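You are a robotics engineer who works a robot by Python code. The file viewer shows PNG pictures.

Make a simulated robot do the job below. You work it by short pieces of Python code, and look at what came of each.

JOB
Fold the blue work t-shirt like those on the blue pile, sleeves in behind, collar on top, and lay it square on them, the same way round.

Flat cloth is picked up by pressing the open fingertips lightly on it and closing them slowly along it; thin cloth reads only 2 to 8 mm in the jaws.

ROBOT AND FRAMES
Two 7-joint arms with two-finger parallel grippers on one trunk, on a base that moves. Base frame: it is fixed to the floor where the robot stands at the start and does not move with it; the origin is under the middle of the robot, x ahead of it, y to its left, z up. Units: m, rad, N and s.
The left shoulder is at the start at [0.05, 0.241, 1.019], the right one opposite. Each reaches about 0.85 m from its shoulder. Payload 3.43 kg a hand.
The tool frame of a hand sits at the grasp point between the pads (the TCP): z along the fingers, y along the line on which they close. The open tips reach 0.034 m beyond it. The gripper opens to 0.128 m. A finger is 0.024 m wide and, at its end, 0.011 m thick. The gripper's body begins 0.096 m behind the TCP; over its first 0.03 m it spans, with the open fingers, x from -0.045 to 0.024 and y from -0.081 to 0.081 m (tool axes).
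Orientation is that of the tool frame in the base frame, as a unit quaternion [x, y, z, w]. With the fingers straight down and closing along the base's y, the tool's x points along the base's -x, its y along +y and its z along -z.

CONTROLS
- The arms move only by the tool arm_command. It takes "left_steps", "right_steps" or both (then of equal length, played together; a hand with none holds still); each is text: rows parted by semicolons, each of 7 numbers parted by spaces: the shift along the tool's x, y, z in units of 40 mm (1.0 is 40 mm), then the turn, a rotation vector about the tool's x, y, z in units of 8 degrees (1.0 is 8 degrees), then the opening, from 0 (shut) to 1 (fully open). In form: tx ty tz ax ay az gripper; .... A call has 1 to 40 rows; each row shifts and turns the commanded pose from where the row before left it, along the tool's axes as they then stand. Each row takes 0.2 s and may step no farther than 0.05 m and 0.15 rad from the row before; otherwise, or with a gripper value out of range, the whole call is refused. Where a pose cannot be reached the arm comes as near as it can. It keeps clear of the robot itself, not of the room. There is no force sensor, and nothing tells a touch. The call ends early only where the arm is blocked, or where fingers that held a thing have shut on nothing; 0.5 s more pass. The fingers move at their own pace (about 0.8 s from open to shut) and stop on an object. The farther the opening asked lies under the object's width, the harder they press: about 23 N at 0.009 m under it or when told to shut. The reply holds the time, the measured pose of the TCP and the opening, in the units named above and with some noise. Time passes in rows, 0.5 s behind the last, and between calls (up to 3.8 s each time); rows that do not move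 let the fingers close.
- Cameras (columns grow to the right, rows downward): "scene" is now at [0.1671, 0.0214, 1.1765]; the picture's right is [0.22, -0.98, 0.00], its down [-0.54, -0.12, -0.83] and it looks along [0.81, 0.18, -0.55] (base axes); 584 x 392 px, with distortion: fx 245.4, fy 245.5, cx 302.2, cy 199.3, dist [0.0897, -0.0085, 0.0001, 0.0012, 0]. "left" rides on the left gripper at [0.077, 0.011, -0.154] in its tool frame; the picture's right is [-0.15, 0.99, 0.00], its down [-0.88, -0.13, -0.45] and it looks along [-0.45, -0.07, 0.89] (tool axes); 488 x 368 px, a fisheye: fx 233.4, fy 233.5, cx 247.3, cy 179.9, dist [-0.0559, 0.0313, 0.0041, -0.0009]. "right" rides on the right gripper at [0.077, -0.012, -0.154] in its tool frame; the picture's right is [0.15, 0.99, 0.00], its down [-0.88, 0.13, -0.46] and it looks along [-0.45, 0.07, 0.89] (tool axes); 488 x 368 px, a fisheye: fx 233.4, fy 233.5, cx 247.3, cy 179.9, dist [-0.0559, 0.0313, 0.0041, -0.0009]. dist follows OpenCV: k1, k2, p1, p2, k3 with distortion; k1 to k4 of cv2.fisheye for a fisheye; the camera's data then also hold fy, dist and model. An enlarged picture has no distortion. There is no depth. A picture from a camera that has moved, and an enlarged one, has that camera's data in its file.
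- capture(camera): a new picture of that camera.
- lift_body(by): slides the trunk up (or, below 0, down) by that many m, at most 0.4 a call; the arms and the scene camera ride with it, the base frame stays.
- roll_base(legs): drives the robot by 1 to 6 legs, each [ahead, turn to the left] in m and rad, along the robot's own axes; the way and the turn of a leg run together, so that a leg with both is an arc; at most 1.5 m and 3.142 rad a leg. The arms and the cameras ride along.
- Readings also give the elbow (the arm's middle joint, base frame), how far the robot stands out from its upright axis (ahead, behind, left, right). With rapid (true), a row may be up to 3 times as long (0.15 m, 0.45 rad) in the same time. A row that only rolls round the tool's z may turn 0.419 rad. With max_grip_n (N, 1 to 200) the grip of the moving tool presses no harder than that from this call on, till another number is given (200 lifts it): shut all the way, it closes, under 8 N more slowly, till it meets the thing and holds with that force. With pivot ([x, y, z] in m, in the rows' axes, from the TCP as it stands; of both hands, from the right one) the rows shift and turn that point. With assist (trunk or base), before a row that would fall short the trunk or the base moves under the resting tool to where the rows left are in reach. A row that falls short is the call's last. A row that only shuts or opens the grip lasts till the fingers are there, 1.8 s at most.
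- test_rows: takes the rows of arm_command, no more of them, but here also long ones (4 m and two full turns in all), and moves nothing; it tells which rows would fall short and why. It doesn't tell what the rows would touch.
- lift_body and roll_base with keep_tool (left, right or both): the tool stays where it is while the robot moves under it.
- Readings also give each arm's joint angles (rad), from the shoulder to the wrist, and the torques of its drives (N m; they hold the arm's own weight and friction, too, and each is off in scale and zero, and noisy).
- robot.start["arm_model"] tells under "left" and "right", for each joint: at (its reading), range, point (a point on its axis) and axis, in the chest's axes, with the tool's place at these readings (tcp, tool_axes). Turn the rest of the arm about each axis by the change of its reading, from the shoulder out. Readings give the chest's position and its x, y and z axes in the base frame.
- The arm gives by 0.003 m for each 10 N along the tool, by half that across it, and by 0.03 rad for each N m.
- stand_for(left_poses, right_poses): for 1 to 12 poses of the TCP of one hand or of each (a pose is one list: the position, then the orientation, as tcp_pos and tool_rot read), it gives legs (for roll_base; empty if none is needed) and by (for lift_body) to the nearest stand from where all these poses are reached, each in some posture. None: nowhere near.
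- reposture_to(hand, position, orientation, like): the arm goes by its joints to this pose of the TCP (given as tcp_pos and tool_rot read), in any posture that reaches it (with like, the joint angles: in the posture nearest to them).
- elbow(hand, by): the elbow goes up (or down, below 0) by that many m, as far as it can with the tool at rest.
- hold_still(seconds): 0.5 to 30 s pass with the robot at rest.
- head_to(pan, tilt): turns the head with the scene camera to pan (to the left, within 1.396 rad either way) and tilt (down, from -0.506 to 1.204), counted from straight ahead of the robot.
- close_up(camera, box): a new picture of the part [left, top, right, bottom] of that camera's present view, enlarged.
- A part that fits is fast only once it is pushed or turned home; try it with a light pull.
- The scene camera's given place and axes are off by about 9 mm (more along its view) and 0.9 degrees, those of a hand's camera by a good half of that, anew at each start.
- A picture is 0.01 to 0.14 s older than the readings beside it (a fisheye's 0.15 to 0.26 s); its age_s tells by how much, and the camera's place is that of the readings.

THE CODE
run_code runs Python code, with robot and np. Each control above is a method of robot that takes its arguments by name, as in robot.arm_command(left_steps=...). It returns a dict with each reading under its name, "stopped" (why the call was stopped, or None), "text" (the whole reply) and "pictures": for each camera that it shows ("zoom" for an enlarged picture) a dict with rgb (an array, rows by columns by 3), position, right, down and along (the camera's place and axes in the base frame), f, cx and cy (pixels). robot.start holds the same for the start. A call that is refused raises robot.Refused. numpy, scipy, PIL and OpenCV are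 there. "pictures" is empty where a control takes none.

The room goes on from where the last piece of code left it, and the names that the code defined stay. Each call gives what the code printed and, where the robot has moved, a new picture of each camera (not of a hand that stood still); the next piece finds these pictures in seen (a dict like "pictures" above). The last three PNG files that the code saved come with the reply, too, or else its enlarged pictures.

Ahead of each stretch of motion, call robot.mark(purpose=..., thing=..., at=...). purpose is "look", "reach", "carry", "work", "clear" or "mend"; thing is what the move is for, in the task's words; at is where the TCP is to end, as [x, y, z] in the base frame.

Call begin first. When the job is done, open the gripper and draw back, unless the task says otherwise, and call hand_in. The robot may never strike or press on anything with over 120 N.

Request:
begin()

```text
The code runs in /workdir/runs/start0.
t: 0.0
left_tcp_pos: [0.3804, 0.2221, 1.1284]
left_tool_rot: [0.0, 1.0, 0.0, 0.001]
left_finger_gap: 0.1281
left_joint angles: [2.801, 0.564, -2.238, 1.477, -0.637, 1.836, -2.456]
left_joint torques: [7.49, -2.81, 2.82, -3.7, 0.07, 0.06, -0.09]
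left_elbow: [0.1521, 0.393, 1.27]
right_tcp_pos: [0.3042, -0.0259, 1.0457]
right_tool_rot: [0.001, 1.0, -0.001, 0.001]
right_finger_gap: 0.1281
right_joint angles: [2.339, 0.318, -1.532, 1.738, -0.799, 1.703, -1.651]
right_joint torques: [8.66, 2.41, 2.46, -2.41, 0.09, -0.07, 0.13]
right_elbow: [0.266, -0.3189, 1.229]
trunk travel left (down, up): [-0.19, 0.211]
robot x, y, heading: [-0.0039, 0.0013, 0.004]
stands out: [0.43, 0.28, 0.47, 0.37]
chest position: [-0.0, -0.0, 1.019]
chest axes: [[1.0, 0.0, 0.0], [0.0, 1.0, 0.0], [0.0, 0.0, 1.0]]
head pan, tilt: [0.216, 0.588]
at 0 s; pictures: scene, right, left
```

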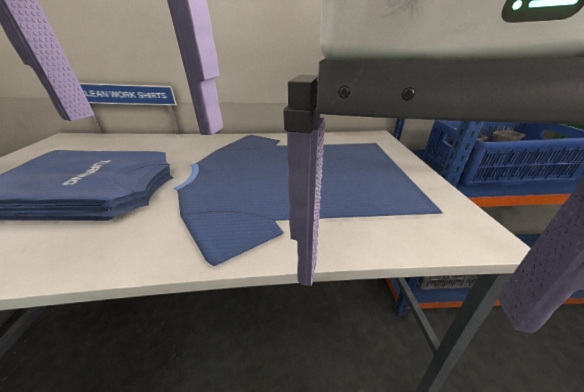

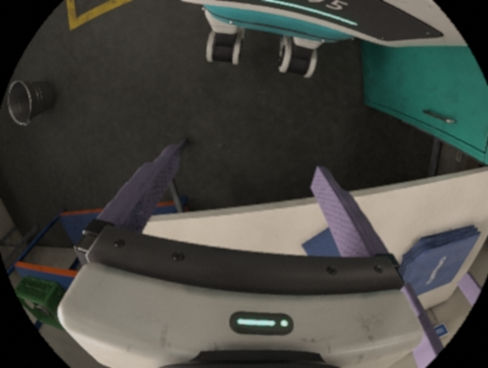

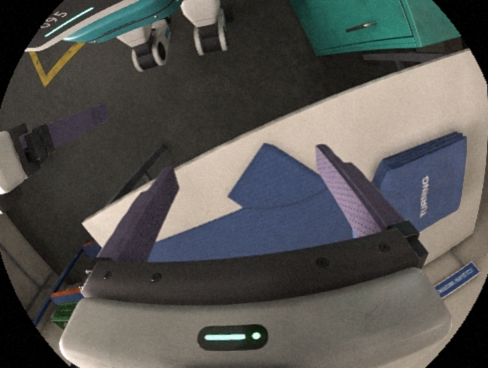

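```python
import json
s=robot.start
for k,v in s.items():
    if k not in('pictures','text'): print(k, v)
for c,p in s['pictures'].items():
    print(c,{k:(v if k!='rgb' else v.shape) for k,v in p.items()})
r=robot.close_up(camera='scene',box=[0,100,220,250])
print(r['text'])
p=r['pictures']['zoom']
print({k:(v if k!='rgb' else v.shape) for k,v in p.items()})
r2=robot.close_up(camera='scene',box=[150,100,480,300])
```

```text
stopped None
t 0.0
left_tcp_pos [0.3804, 0.2221, 1.1284]
left_tool_rot [0.0, 1.0, 0.0, 0.001]
left_finger_gap 0.1281
left_joint angles [2.801, 0.564, -2.238, 1.477, -0.637, 1.836, -2.456]
left_joint torques [7.49, -2.81, 2.82, -3.7, 0.07, 0.06, -0.09]
left_elbow [0.1521, 0.393, 1.27]
right_tcp_pos [0.3042, -0.0259, 1.0457]
right_tool_rot [0.001, 1.0, -0.001, 0.001]
right_finger_gap 0.1281
right_joint angles [2.339, 0.318, -1.532, 1.738, -0.799, 1.703, -1.651]
right_joint torques [8.66, 2.41, 2.46, -2.41, 0.09, -0.07, 0.13]
right_elbow [0.266, -0.3189, 1.229]
trunk travel left (down, up) [-0.19, 0.211]
robot x, y, heading [-0.0039, 0.0013, 0.004]
stands out [0.43, 0.28, 0.47, 0.37]
chest position [-0.0, -0.0, 1.019]
chest axes [[1.0, 0.0, 0.0], [0.0, 1.0, 0.0], [0.0, 0.0, 1.0]]
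head pan, tilt [0.216, 0.588]
arm_model {'left': {'at': [2.80143, 0.56287, -2.23804, 1.47637, -0.63774, 1.83678, -2.4555], 'range': [[-1.15192, 2.96706], [-0.40143, 2.56563], [-2.56563, 2.56563], [0.03491, 2.51327], [-2.86234, 2.86234], [-2.00713, 2.00713], [-3.00197, 3.00197]], 'point': [[0.05, 0.1768, 0.0], [0.05, 0.2412, 0.0], [0.0762, 0.2908, 0.0741], [0.1519, 0.3933, 0.2509], [0.2278, 0.3465, 0.2917], [0.3801, 0.2218, 0.3454], [0.3802, 0.2219, 0.2904]], 'axis': [[0.0, -1.0, 0.0], [-0.9427, 0.0, 0.3336], [-0.2821, -0.5336, -0.7973], [0.6304, 0.5233, -0.5733], [-0.7465, 0.6111, -0.2631], [0.6332, 0.774, 0.0013], [-0.001, -0.0008, 1.0]], 'slides': [False, False, False, False, False, False, False], 'tcp': [0.3804, 0.222, 0.1094], 'tool_axes': [[-1.0, -0.0004, -0.001], [-0.0004, 1.0, 0.0008], [0.001, 0.0008, -1.0]]}, 'right': {'at': [2.33944, 0.318, -1.5324, 1.73922, -0.79919, 1.70292, -1.65108], 'range': [[-1.15192, 2.96706], [-0.40143, 2.56563], [-2.56563, 2.56563], [0.03491, 2.51327], [-2.86234, 2.86234], [-2.00713, 2.00713], [-3.00197, 3.00197]], 'point': [[0.05, -0.1767, 0.0], [0.05, -0.2411, 0.0], [0.1135, -0.2702, 0.0614], [0.2656, -0.3191, 0.2096], [0.2875, -0.2272, 0.236], [0.304, -0.0257, 0.2627], [0.304, -0.0257, 0.2077]], 'axis': [[0.0, -1.0, 0.0], [0.6952, 0.0, -0.7188], [0.6828, -0.3127, 0.6603], [-0.7033, -0.0365, 0.7099], [0.0808, 0.9881, 0.1307], [-0.9967, 0.0816, -0.001], [0.0009, -0.0011, -1.0]], 'slides': [False, False, False, False, False, False, False], 'tcp': [0.3042, -0.0259, 0.0267], 'tool_axes': [[-1.0, 0.0015, -0.001], [0.0015, 1.0, -0.0011], [0.0009, -0.0011, -1.0]]}}
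scene {'position': array([0.1671, 0.0214, 1.1765]), 'right': array([ 0.2151, -0.9766,  0.    ]), 'down': array([-0.5416, -0.1193, -0.8322]), 'along': array([ 0.8127,  0.179 , -0.5545]), 'f': 245.4, 'cx': 302.2, 'cy': 199.3, 'fy': 245.5, 'dist': array([ 0.0897, -0.0085,  0.0001,  0.0012,  0.    ]), 'model': 'radial', 'age_s': 0.045, 'rgb': (392, 584, 3)}
right {'position': array([ 0.2271, -0.0366,  1.1995]), 'right': array([-0.1461,  0.9892,  0.001 ]), 'down': array([0.8805, 0.1295, 0.4561]), 'along': array([ 0.4511,  0.0675, -0.89  ]), 'f': 233.4, 'cx': 247.3, 'cy': 179.9, 'fy': 233.5, 'dist': array([-0.0559,  0.0313,  0.0041, -0.0009]), 'model': 'fisheye', 'age_s': 0.17, 'rgb': (368, 488, 3)}
left {'position': array([0.3028, 0.2337, 1.2827]), 'right': array([0.1448, 0.9895, 0.0031]), 'down': array([ 0.8804, -0.1303,  0.4559]), 'along': array([ 0.4515, -0.0633, -0.89  ]), 'f': 233.4, 'cx': 247.3, 'cy': 179.9, 'fy': 233.5, 'dist': array([-0.0559,  0.0313,  0.0041, -0.0009]), 'model': 'fisheye', 'age_s': 0.187, 'rgb': (368, 488, 3)}
2.66 times; it has an f, cx and cy of its own
{'position': array([0.1671, 0.0214, 1.1765]), 'right': array([ 0.2151, -0.9766,  0.    ]), 'down': array([-0.5416, -0.1193, -0.8322]), 'along': array([ 0.8127,  0.179 , -0.5545]), 'f': 652.9, 'cx': 755.0, 'cy': 258.2, 'age_s': 0.045, 'rgb': (391, 584, 3)}
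at 0 s; pictures: 002_zoom.png, 003_zoom.png
```

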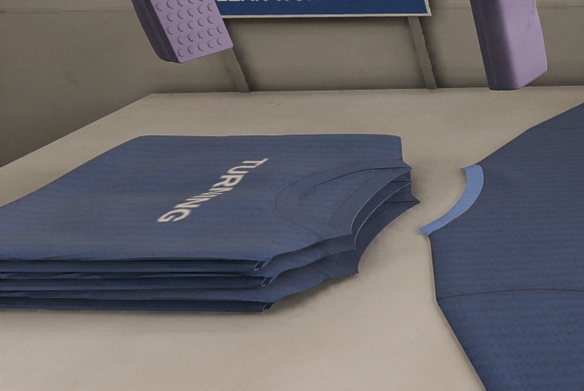

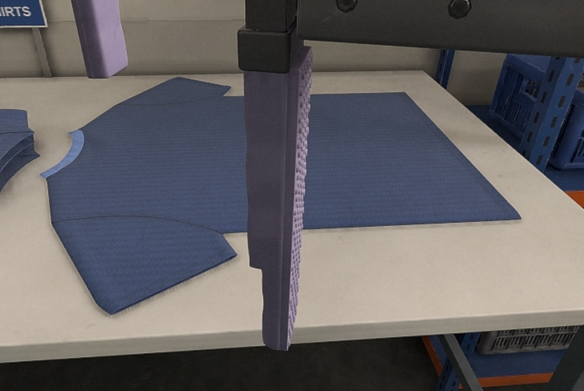

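```python
import cv2
from PIL import Image, ImageDraw
from scipy.spatial.transform import Rotation as Rot
def Kd(p):
    return np.array([[p['f'],0,p['cx']],[0,p.get('fy',p['f']),p['cy']],[0,0,1.]])
def Rm(p):
    return np.stack([p['right'],p['down'],p['along']],1).astype(float)
def ray(p,uv):
    uv=np.array(uv,float).reshape(-1,1,2)
    m=p.get('model')
    if m=='fisheye': n=cv2.fisheye.undistortPoints(uv,Kd(p),np.array(p['dist'],float)).reshape(-1,2)
    elif m=='radial': n=cv2.undistortPoints(uv,Kd(p),np.array(p['dist'],float)).reshape(-1,2)
    else: n=(uv.reshape(-1,2)-[p['cx'],p['cy']])/p['f']
    d=np.c_[n,np.ones(len(n))]@Rm(p).T
    return d/np.linalg.norm(d,axis=1,keepdims=True)
def onz(p,uv,z):
    d=ray(p,uv); o=np.array(p['position'])
    return o+d*((z-o[2])/d[:,2])[:,None]
def proj(p,X):
    X=np.array(X,float).reshape(-1,3)
    c=(X-p['position'])@Rm(p)
    m=p.get('model')
    if m=='fisheye':
        r=np.hypot(c[:,0],c[:,1])+1e-12; th=np.arctan2(r,c[:,2]); k=p['dist']
        td=th*(1+k[0]*th**2+k[1]*th**4+k[2]*th**6+k[3]*th**8)
        return np.c_[p['f']*td*c[:,0]/r+p['cx'],p['fy']*td*c[:,1]/r+p['cy']]
    if m=='radial':
        x=c[:,0]/c[:,2];y=c[:,1]/c[:,2];k1,k2,p1,p2,k3=p['dist'];r2=x*x+y*y
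        g=1+k1*r2+k2*r2*r2+k3*r2**3
        xd=x*g+2*p1*x*y+p2*(r2+2*x*x); yd=y*g+p1*(r2+2*y*y)+2*p2*x*y
        out=np.c_[p['f']*xd+p['cx'],p['fy']*yd+p['cy']]
        out[(c[:,2]<=0)|(r2>4)]=-1e4
        return out
    out=np.c_[p['f']*c[:,0]/c[:,2]+p['cx'],p['f']*c[:,1]/c[:,2]+p['cy']]
    out[c[:,2]<=0]=-1e4
    return out
def tri(obs):
    A=np.zeros((3,3));b=np.zeros(3);L=[]
    for p,uv in obs:
        d=ray(p,uv)[0];M=np.eye(3)-np.outer(d,d);A+=M;b+=M@p['position'];L.append((M,p['position']))
    X=np.linalg.solve(A,b)
    return X,[float(np.linalg.norm(M@(X-o))) for M,o in L]
def save(p,name,scale=2,box=None):
    im=Image.fromarray(np.asarray(p['rgb'] if isinstance(p,dict) else p).astype(np.uint8))
    if box: im=im.crop(box)
    im=im.resize((int(im.width*scale),int(im.height*scale)),Image.BICUBIC); im.save(name)
P0=s['pictures']
save(P0['scene'],'a.png',2.5); save(P0['left'],'b.png',3); save(P0['right'],'c.png',3)
```

```text
at 0 s; pictures: a.png, b.png, c.png
```

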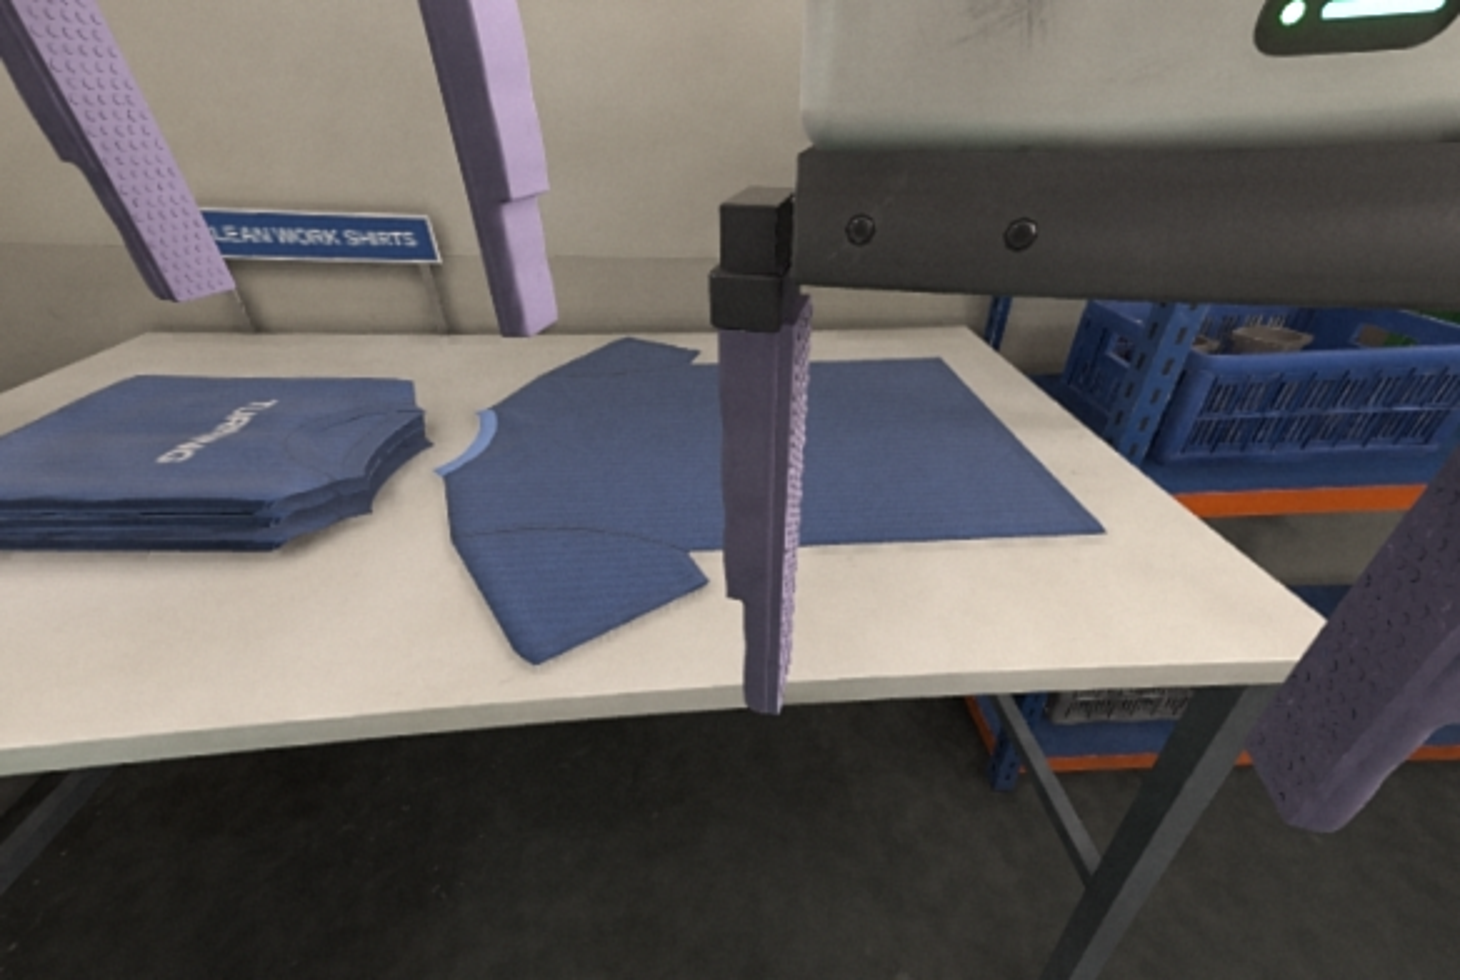

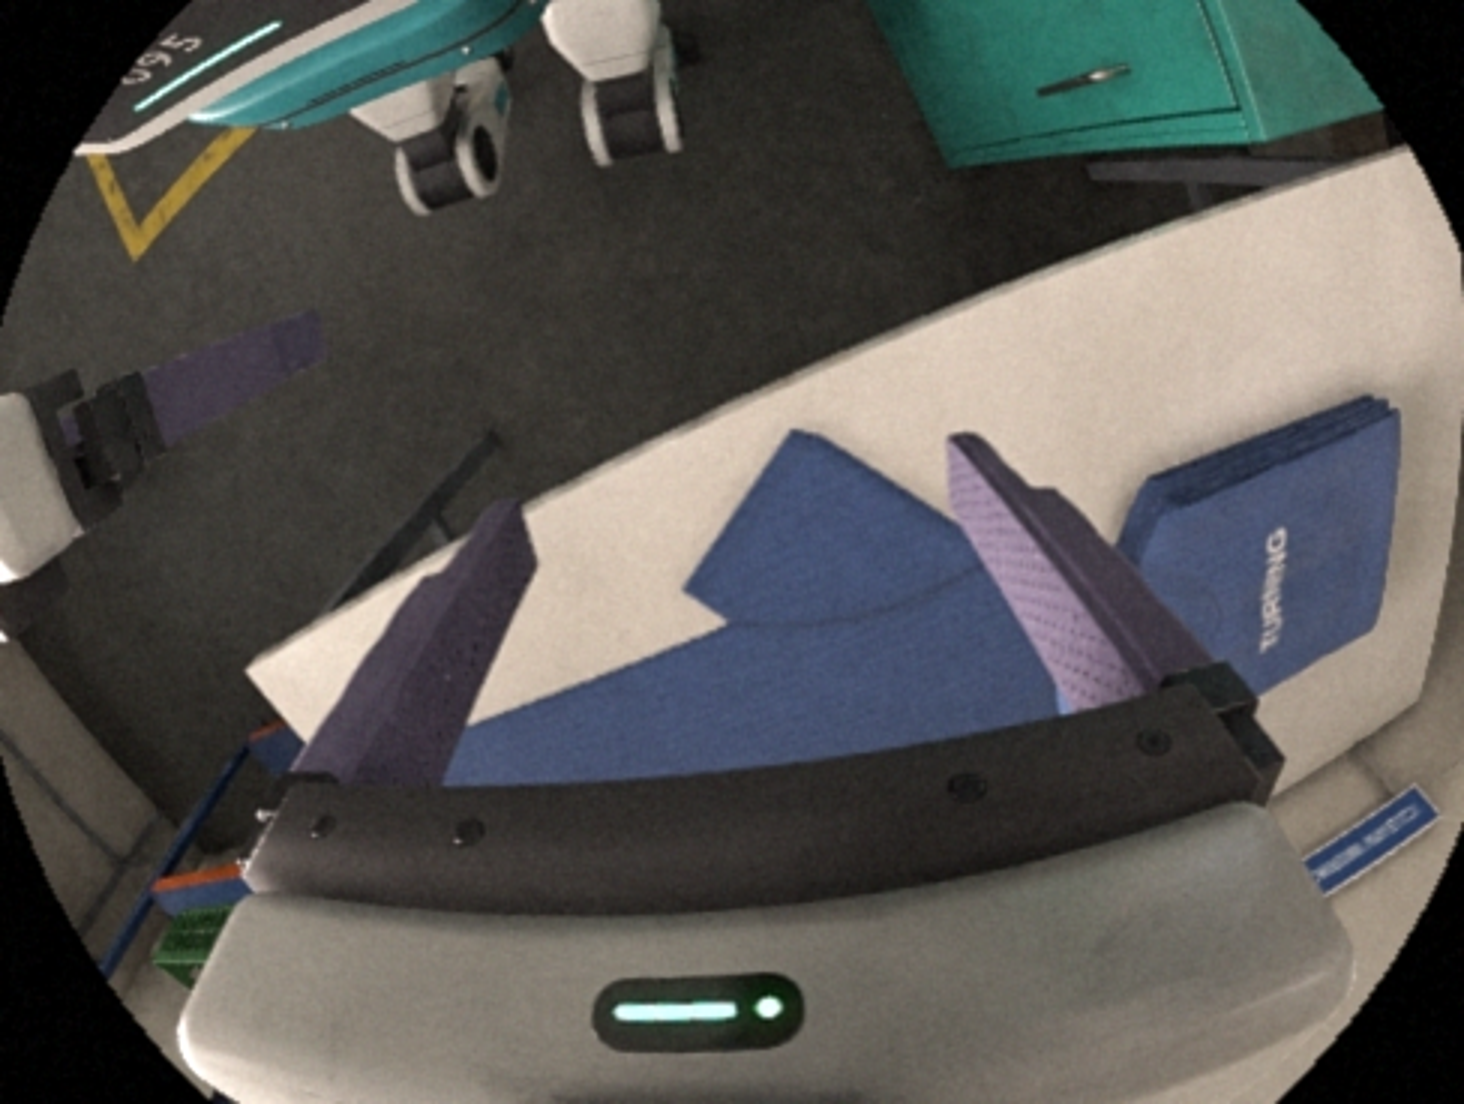

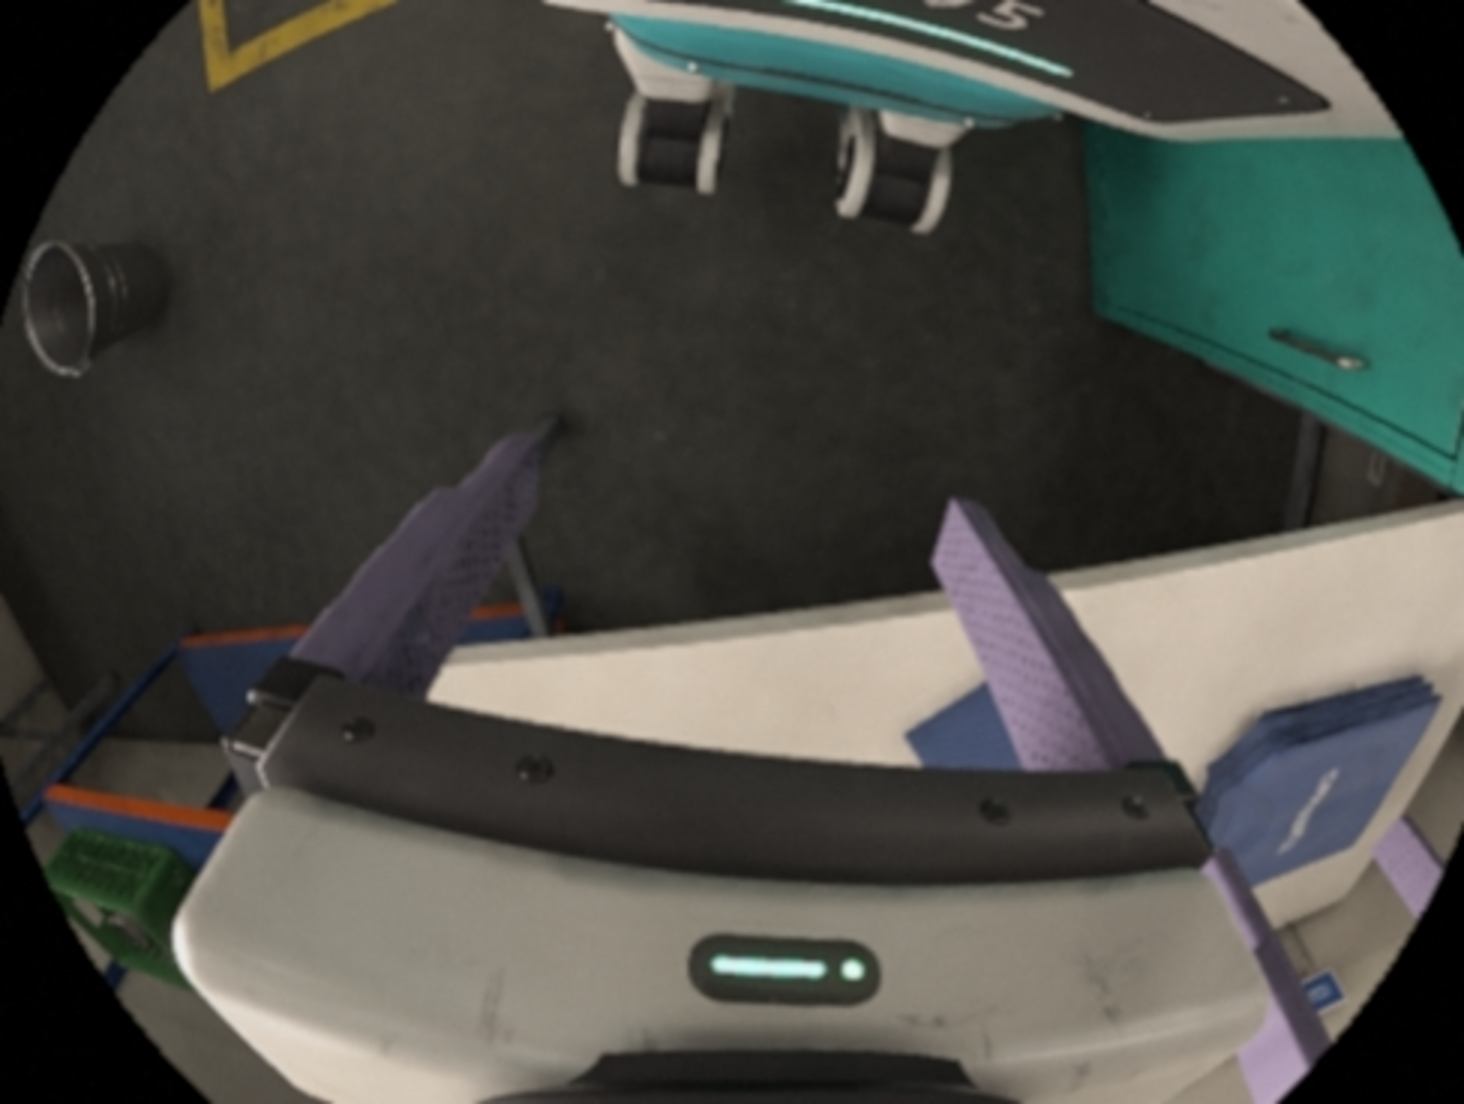

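```python
S,L,R=P0['scene'],P0['left'],P0['right']
f=lambda u,v,k:((u+.5)/k-.5,(v+.5)/k-.5)
print('sleeve tip',tri([(S,f(535,663,2.5)),(L,f(795,430,3))]))
print('sleeve in',tri([(S,f(709,581,2.5)),(L,f(684,591,3))]))
print('sleeve in R',tri([(L,f(684,591,3)),(R,f(906,735,3))]))
print('armpit',tri([(S,f(690,551,2.5)),(L,f(727,624,3))]))
print('table corner',tri([(S,f(1328,624,2.5)),(L,f(246,669,3))]))
print('far left corner',tri([(S,f(147,333,2.5)),(L,f(1420,697,3))]))
print('pile far left',tri([(S,f(137,376,2.5)),(L,f(1377,628,3))]))
print('pile near right',tri([(S,f(275,502,2.5)),(L,f(1166,513,3))]))
print('T',tri([(S,f(268,401,2.5)),(L,f(1268,650,3))]))
print('G',tri([(S,f(170,461,2.5)),(L,f(1275,530,3))]))
def top(p,z,xr=(0.3,1.4),yr=(-0.6,1.1),res=0.00125):
    xs=np.arange(xr[1],xr[0],-res); ys=np.arange(yr[1],yr[0],-res)
    X,Y=np.meshgrid(xs,ys,indexing='ij')
    uv=proj(p,np.c_[X.ravel(),Y.ravel(),np.full(X.size,z)]).astype(np.float32)
    im=cv2.remap(np.asarray(p['rgb']).astype(np.uint8),uv[:,0].reshape(X.shape),uv[:,1].reshape(X.shape),cv2.INTER_CUBIC)
    return im
def grid(im,xr,yr,res,step=0.1):
    im=Image.fromarray(im);d=ImageDraw.Draw(im,'RGBA')
    for x in np.arange(np.ceil(xr[0]/step)*step,xr[1],step):
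        v=(xr[1]-x)/res; d.line([(0,v),(im.width,v)],fill=(255,255,0,80)); d.text((2,v-11),'%.2f'%x,fill=(255,0,0,255))
    for y in np.arange(np.ceil(yr[0]/step)*step,yr[1],step):
        u=(yr[1]-y)/res; d.line([(u,0),(u,im.height)],fill=(255,255,0,80)); d.text((u+2,2),'%.2f'%y,fill=(255,0,0,255))
    return im
def topsave(p,z,name,xr=(0.3,1.4),yr=(-0.6,1.1),res=0.00125,step=0.1):
    grid(top(p,z,xr,yr,res),xr,yr,res,step).save(name)
```

```text
sleeve tip (array([0.45503849, 0.25308095, 0.80994594]), [0.006543983180174174, 0.006543983180174289])
sleeve in (array([0.57615803, 0.15110057, 0.80699245]), [0.006061021772980849, 0.0060610217729808805])
sleeve in R (array([0.58346938, 0.14663298, 0.80105658]), [0.0016498212154482336, 0.0016498212154484374])
armpit (array([0.61043779, 0.18007655, 0.80990113]), [0.00578898212260015, 0.005788982122600423])
table corner (array([ 0.59396878, -0.31079721,  0.84156662]), [0.004398646320315402, 0.0043986463203155544])
far left corner (array([0.92240152, 1.13552591, 0.83135103]), [0.004238137683467169, 0.004238137683467133])
pile far left (array([0.71070023, 0.86890728, 0.87412821]), [0.004845668691640279, 0.004845668691640291])
pile near right (array([0.53608128, 0.53224229, 0.86251183]), [0.0043985061728560905, 0.00439850617285599])
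T (array([0.69414164, 0.68709836, 0.87274237]), [0.0065306579693026785, 0.006530657969302789])
G (array([0.55938895, 0.6506666 , 0.87573298]), [0.005940385402004002, 0.00594038540200403])
at 0 s; pictures: none, as the robot has not moved
```

```python
topsave(S,0.815,'a.png',xr=(0.2,1.5),yr=(-0.6,1.3),res=0.0015)
topsave(L,0.815,'b.png',xr=(0.2,1.5),yr=(-0.6,1.3),res=0.0015)
```

```text
at 0 s; pictures: a.png, b.png
```

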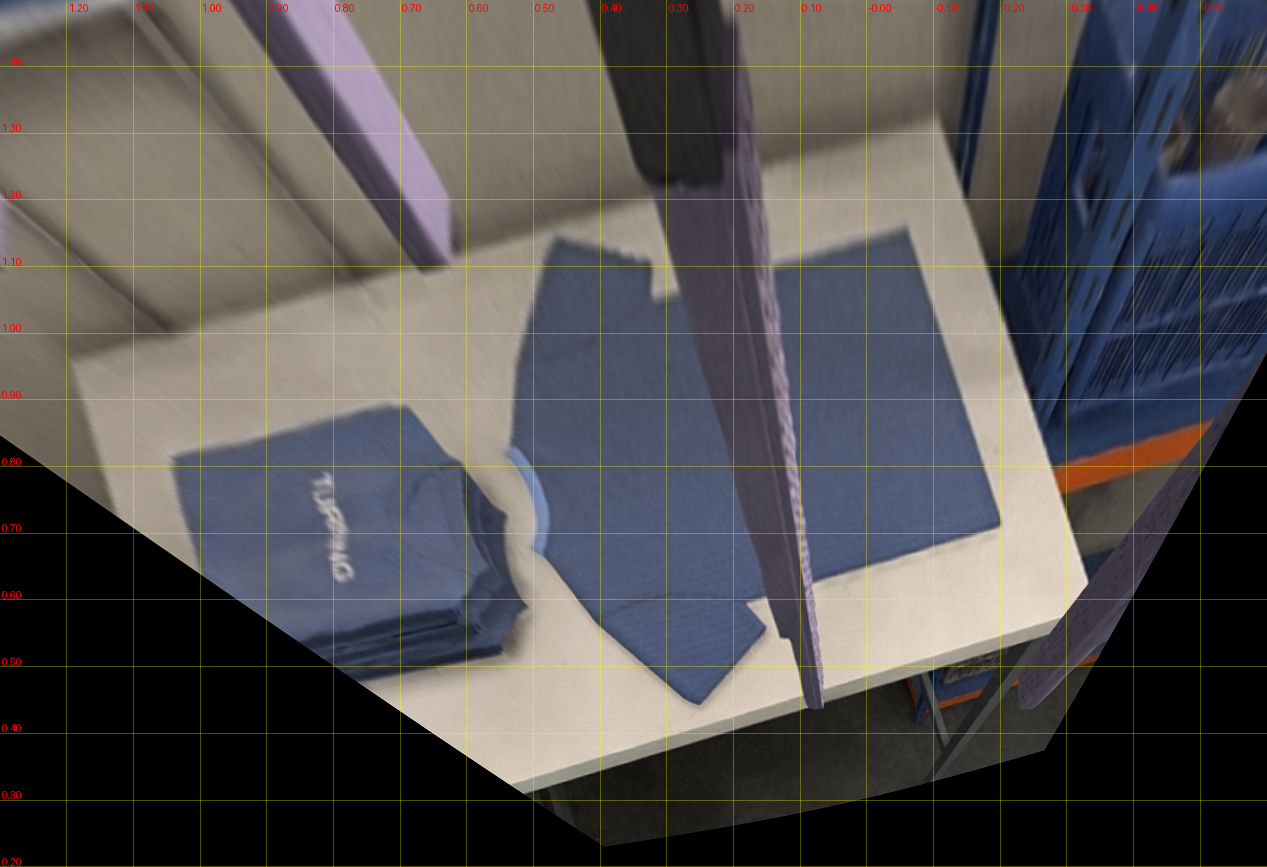

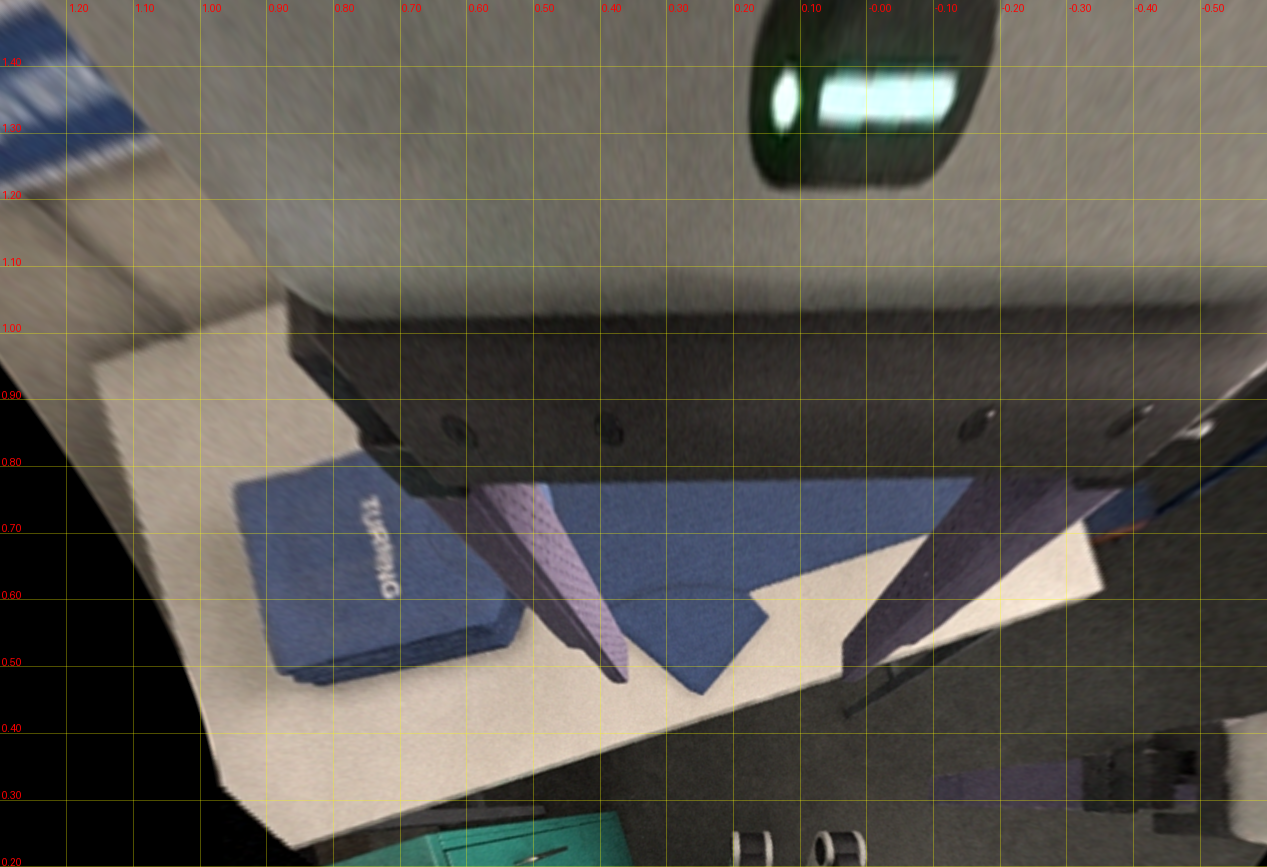

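```python
print('wheel L',tri([(L,f(600,163,3)),(R,f(845,215,3))]))
print('wheel L2',tri([(L,f(672,150,3)),(R,f(925,232,3))]))
print('wheel R',tri([(L,f(420,213,3)),(R,f(628,185,3))]))
print('cab corner',tri([(L,f(951,167,3)),(R,f(1097,311,3))]))
print('handle',tri([(L,f(1125,72,3)),(R,f(1362,365,3))]))
print('light end',tri([(L,f(277,26,3)),(R,f(1069,73,3))]))
print('screw',tri([(L,f(466,50,3)),(R,f(969,122,3))]))
print('screw2',tri([(L,f(286,125,3)),(R,f(693,66,3))]))
print('leg foot',tri([(L,f(497,437,3)),(R,f(556,420,3))]))
topsave(R,0.0,'a.png',xr=(-0.6,1.5),yr=(-1.2,1.6),res=0.0025,step=0.2)
topsave(L,0.0,'b.png',xr=(-0.6,1.5),yr=(-1.2,1.6),res=0.0025,step=0.2)
```

```text
wheel L (array([0.20934795, 0.07512865, 0.41793147]), [0.0012366400822141558, 0.0012366400822141391])
wheel L2 (array([0.21065452, 0.1650203 , 0.42682842]), [1.5053276522202444e-05, 1.5053276522227413e-05])
wheel R (array([ 0.21087961, -0.16147033,  0.44094821]), [0.000442639616471175, 0.0004426396164711585])
cab corner (array([0.25478843, 0.61323915, 0.05167703]), [0.0027981855748652313, 0.0027981855748651537])
handle (array([0.18810484, 0.59916539, 0.69313178]), [0.005434606540645174, 0.005434606540645187])
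light end (array([0.16150069, 0.04806101, 1.00853764]), [0.0016753661213484222, 0.0016753661213483445])
screw (array([0.1497614 , 0.07375261, 0.8297358 ]), [0.0019199959277269815, 0.0019199959277269594])
screw2 (array([ 0.1511258 , -0.07274025,  0.83632358]), [0.00019634204714323459, 0.0001963420471432242])
leg foot (array([ 0.65917854, -0.33437937, -0.05045851]), [0.00294318004306851, 0.002943180043068543])
at 0 s; pictures: a.png, b.png
```

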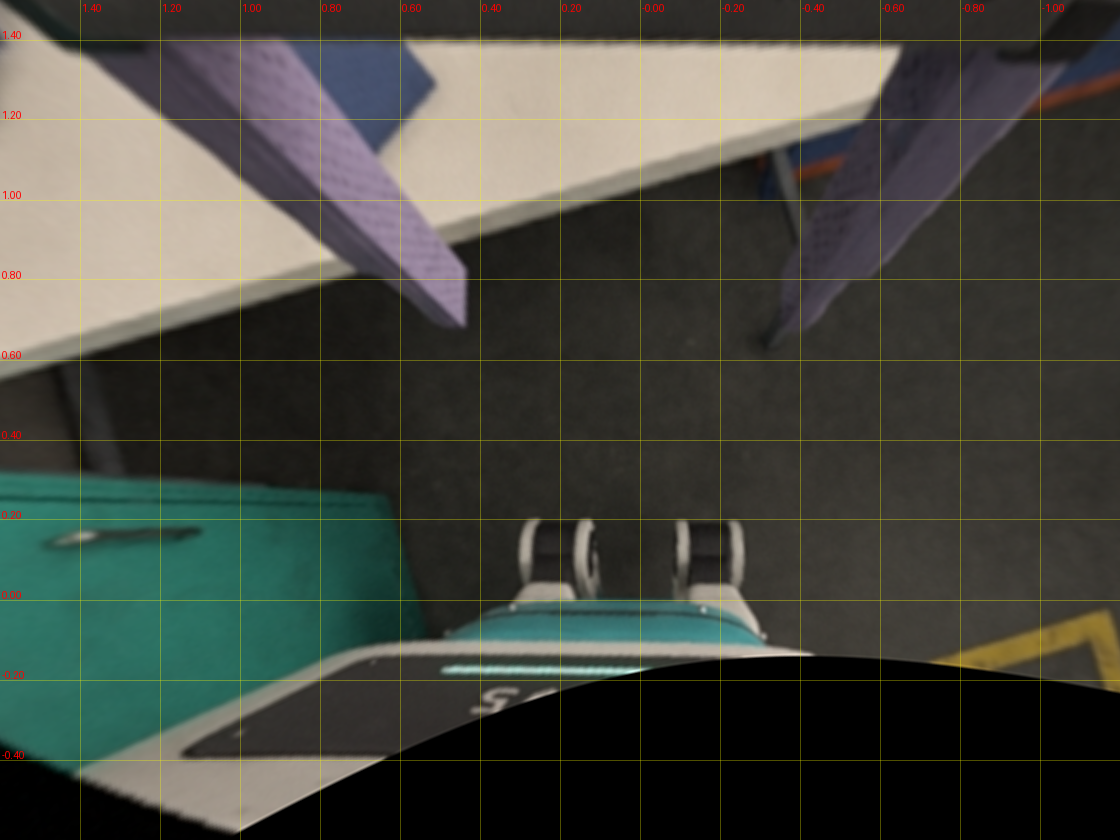

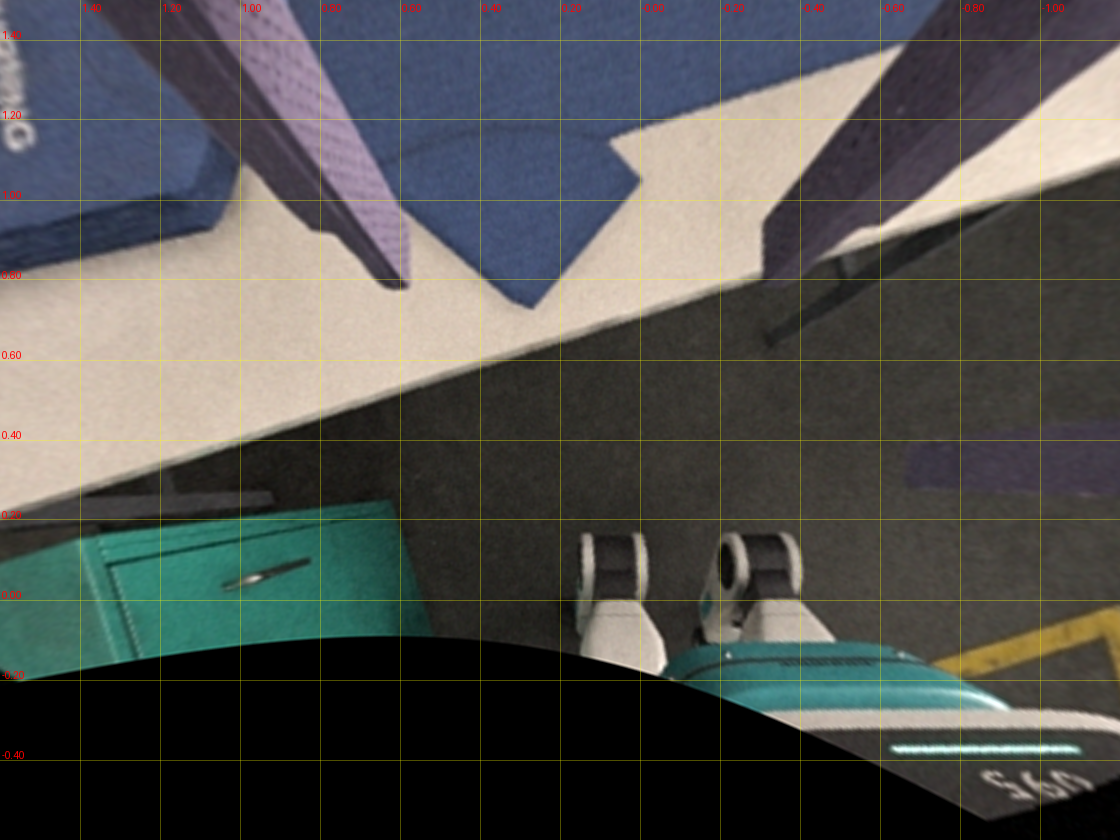

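```python
z1=robot.close_up(camera='scene',box=[150,140,250,215])['pictures']['zoom']
z2=robot.close_up(camera='scene',box=[80,145,185,225])['pictures']['zoom']
z3=robot.close_up(camera='left',box=[360,115,480,245])['pictures']['zoom']
save(z1,'a.png',2);save(z2,'b.png',2);save(z3,'c.png',2)
```

```text
at 0 s; pictures: a.png, b.png, c.png
```

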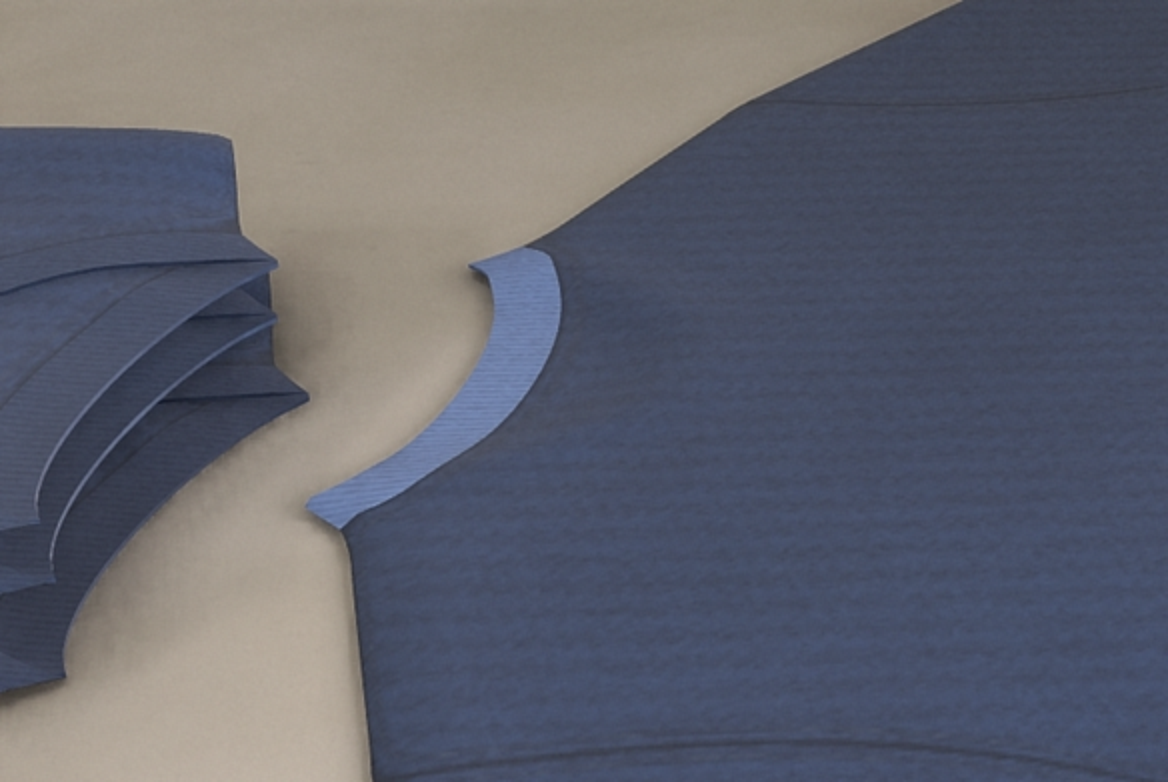

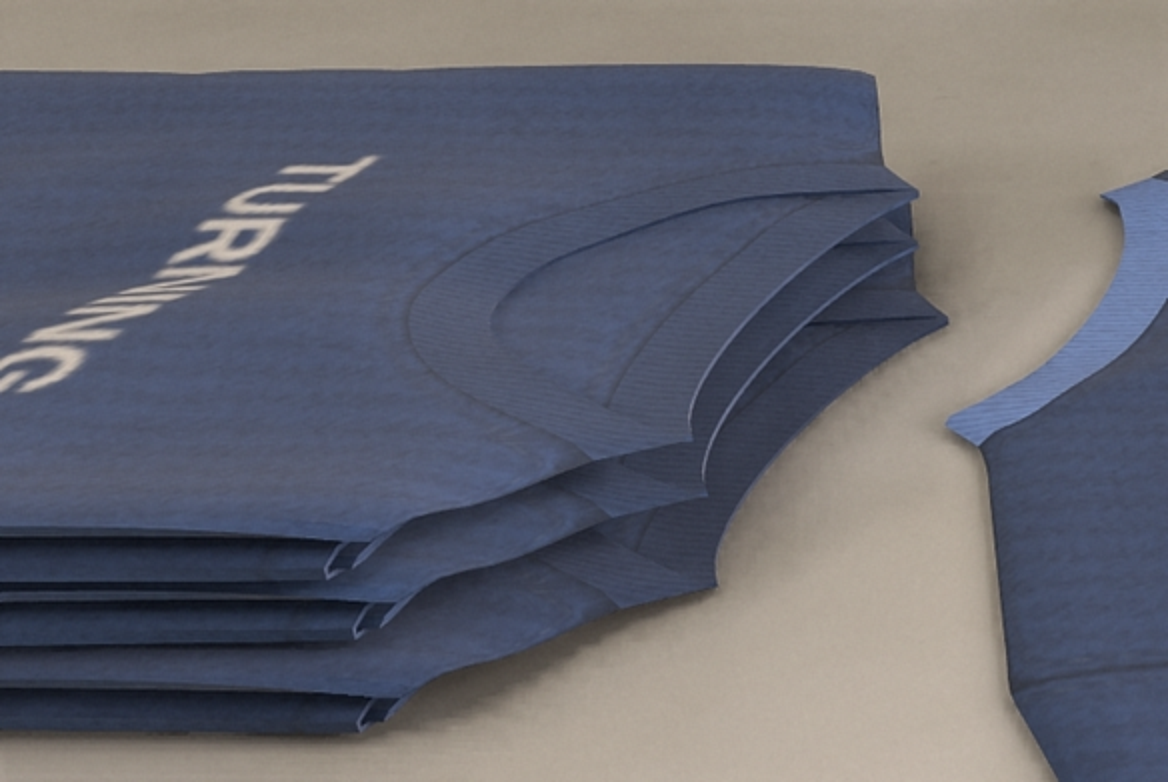

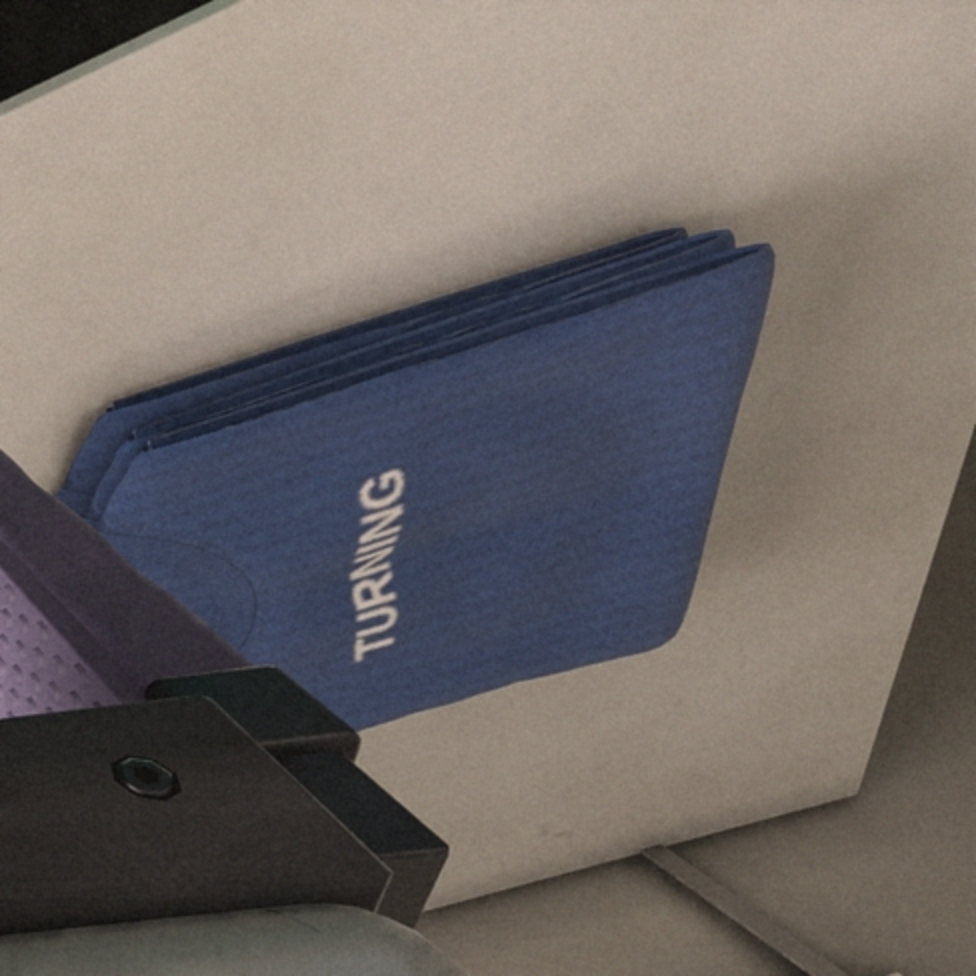

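```python
robot.mark(purpose='reach',thing='blue work t-shirt',at=[0.46,0.26,0.95])
r=robot.roll_base(legs=[[0.09,0.298]])
print(r['text'])
r=robot.lift_body(by=0.14)
print(r['text'])
```

```text
t: 2.0
left_tcp_pos: [0.3875, 0.3361, 1.128]
left_tool_rot: [-0.147, 0.989, 0.001, 0.0]
left_finger_gap: 0.1281
left_joint angles: [2.801, 0.564, -2.238, 1.478, -0.639, 1.836, -2.454]
left_joint torques: [7.92, -2.79, 2.73, -3.86, 0.11, 0.03, -0.07]
left_elbow: [0.119, 0.434, 1.27]
right_tcp_pos: [0.3869, 0.0769, 1.0456]
right_tool_rot: [-0.147, 0.989, -0.001, 0.001]
right_finger_gap: 0.1281
right_joint angles: [2.339, 0.318, -1.532, 1.738, -0.799, 1.703, -1.651]
right_joint torques: [8.53, 1.41, 2.63, -2.53, 0.09, -0.07, 0.17]
right_elbow: [0.435, -0.215, 1.228]
trunk travel left (down, up): [-0.19, 0.211]
robot x, y, heading: [0.0856, 0.011, 0.299]
stands out: [0.43, 0.28, 0.47, 0.37]
chest position: [0.0882, 0.0131, 1.019]
chest axes: [[0.9567, 0.2911, -0.0001], [-0.2911, 0.9567, 0.0], [0.0001, 0.0, 1.0]]
head pan, tilt: [0.216, 0.588]
t: 4.2
left_tcp_pos: [0.388, 0.3363, 1.2673]
left_tool_rot: [-0.148, 0.989, 0.0, 0.0]
left_finger_gap: 0.1281
left_joint angles: [2.8, 0.564, -2.238, 1.478, -0.639, 1.836, -2.454]
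left_joint torques: [8.26, -3.11, 2.83, -4.09, 0.11, 0.16, -0.11]
left_elbow: [0.119, 0.434, 1.409]
right_tcp_pos: [0.387, 0.0771, 1.185]
right_tool_rot: [-0.146, 0.989, -0.001, 0.0]
right_finger_gap: 0.1281
right_joint angles: [2.339, 0.318, -1.532, 1.74, -0.799, 1.703, -1.649]
right_joint torques: [9.01, 1.56, 2.79, -2.77, 0.17, 0.0, 0.13]
right_elbow: [0.436, -0.215, 1.368]
trunk travel left (down, up): [-0.33, 0.071]
robot x, y, heading: [0.0857, 0.0111, 0.299]
stands out: [0.43, 0.28, 0.47, 0.37]
chest position: [0.0884, 0.0132, 1.1587]
chest axes: [[0.9566, 0.2912, -0.0001], [-0.2912, 0.9566, 0.0], [0.0001, 0.0, 1.0]]
head pan, tilt: [0.216, 0.588]
at 4 s; pictures: scene, right, left
```

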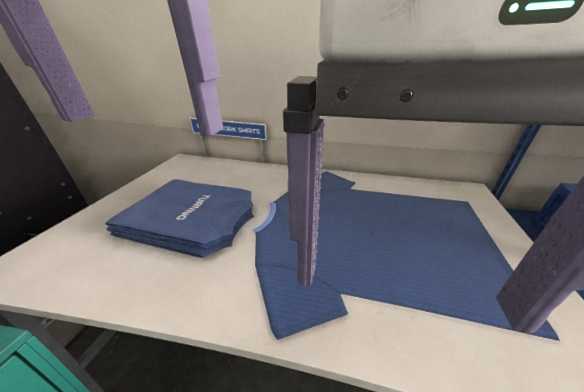

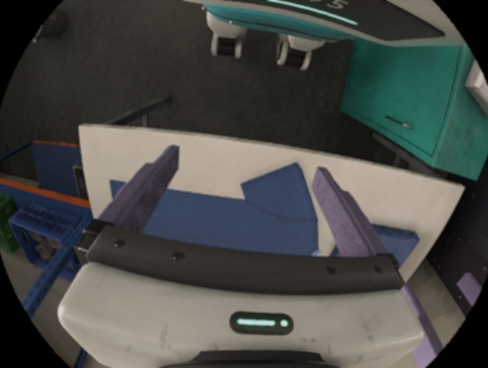

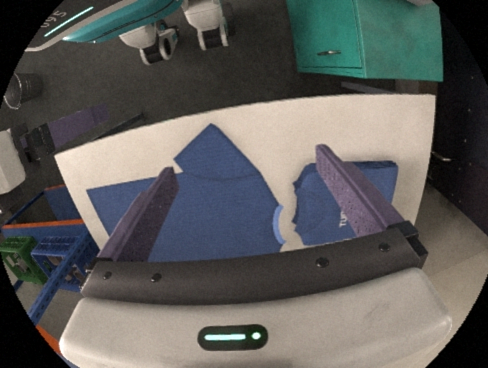

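```python
P1=dict(seen); last=r
save(P1['scene'],'a.png',3); save(P1['left'],'b.png',4,box=(40,70,460,290)); save(P1['right'],'c.png',4,box=(60,100,480,290))
for c,p in P1.items(): print(c,{k:(v if k!='rgb' else v.shape) for k,v in p.items()})
```

```text
scene {'position': array([0.242 , 0.0823, 1.3161]), 'right': array([ 0.4902, -0.8716,  0.    ]), 'down': array([-0.4835, -0.2719, -0.832 ]), 'along': array([ 0.7252,  0.4079, -0.5547]), 'f': 245.4, 'cx': 302.2, 'cy': 199.3, 'fy': 245.5, 'dist': array([ 0.0897, -0.0085,  0.0001,  0.0012,  0.    ]), 'model': 'radial', 'age_s': 0.035, 'rgb': (392, 584, 3)}
right {'position': array([0.3167, 0.0443, 1.3389]), 'right': array([-0.4276,  0.9039,  0.0013]), 'down': array([0.8046, 0.38  , 0.4563]), 'along': array([ 0.412 ,  0.1962, -0.8898]), 'f': 233.4, 'cx': 247.3, 'cy': 179.9, 'fy': 233.5, 'dist': array([-0.0559,  0.0313,  0.0041, -0.0009]), 'model': 'fisheye', 'age_s': 0.16, 'rgb': (368, 488, 3)}
left {'position': array([0.3105, 0.325 , 1.4217]), 'right': array([-0.15  ,  0.9887,  0.0032]), 'down': array([0.8804, 0.1321, 0.4555]), 'along': array([ 0.4499,  0.071 , -0.8903]), 'f': 233.4, 'cx': 247.3, 'cy': 179.9, 'fy': 233.5, 'dist': array([-0.0559,  0.0313,  0.0041, -0.0009]), 'model': 'fisheye', 'age_s': 0.21, 'rgb': (368, 488, 3)}
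at 4 s; pictures: a.png, b.png, c.png
```

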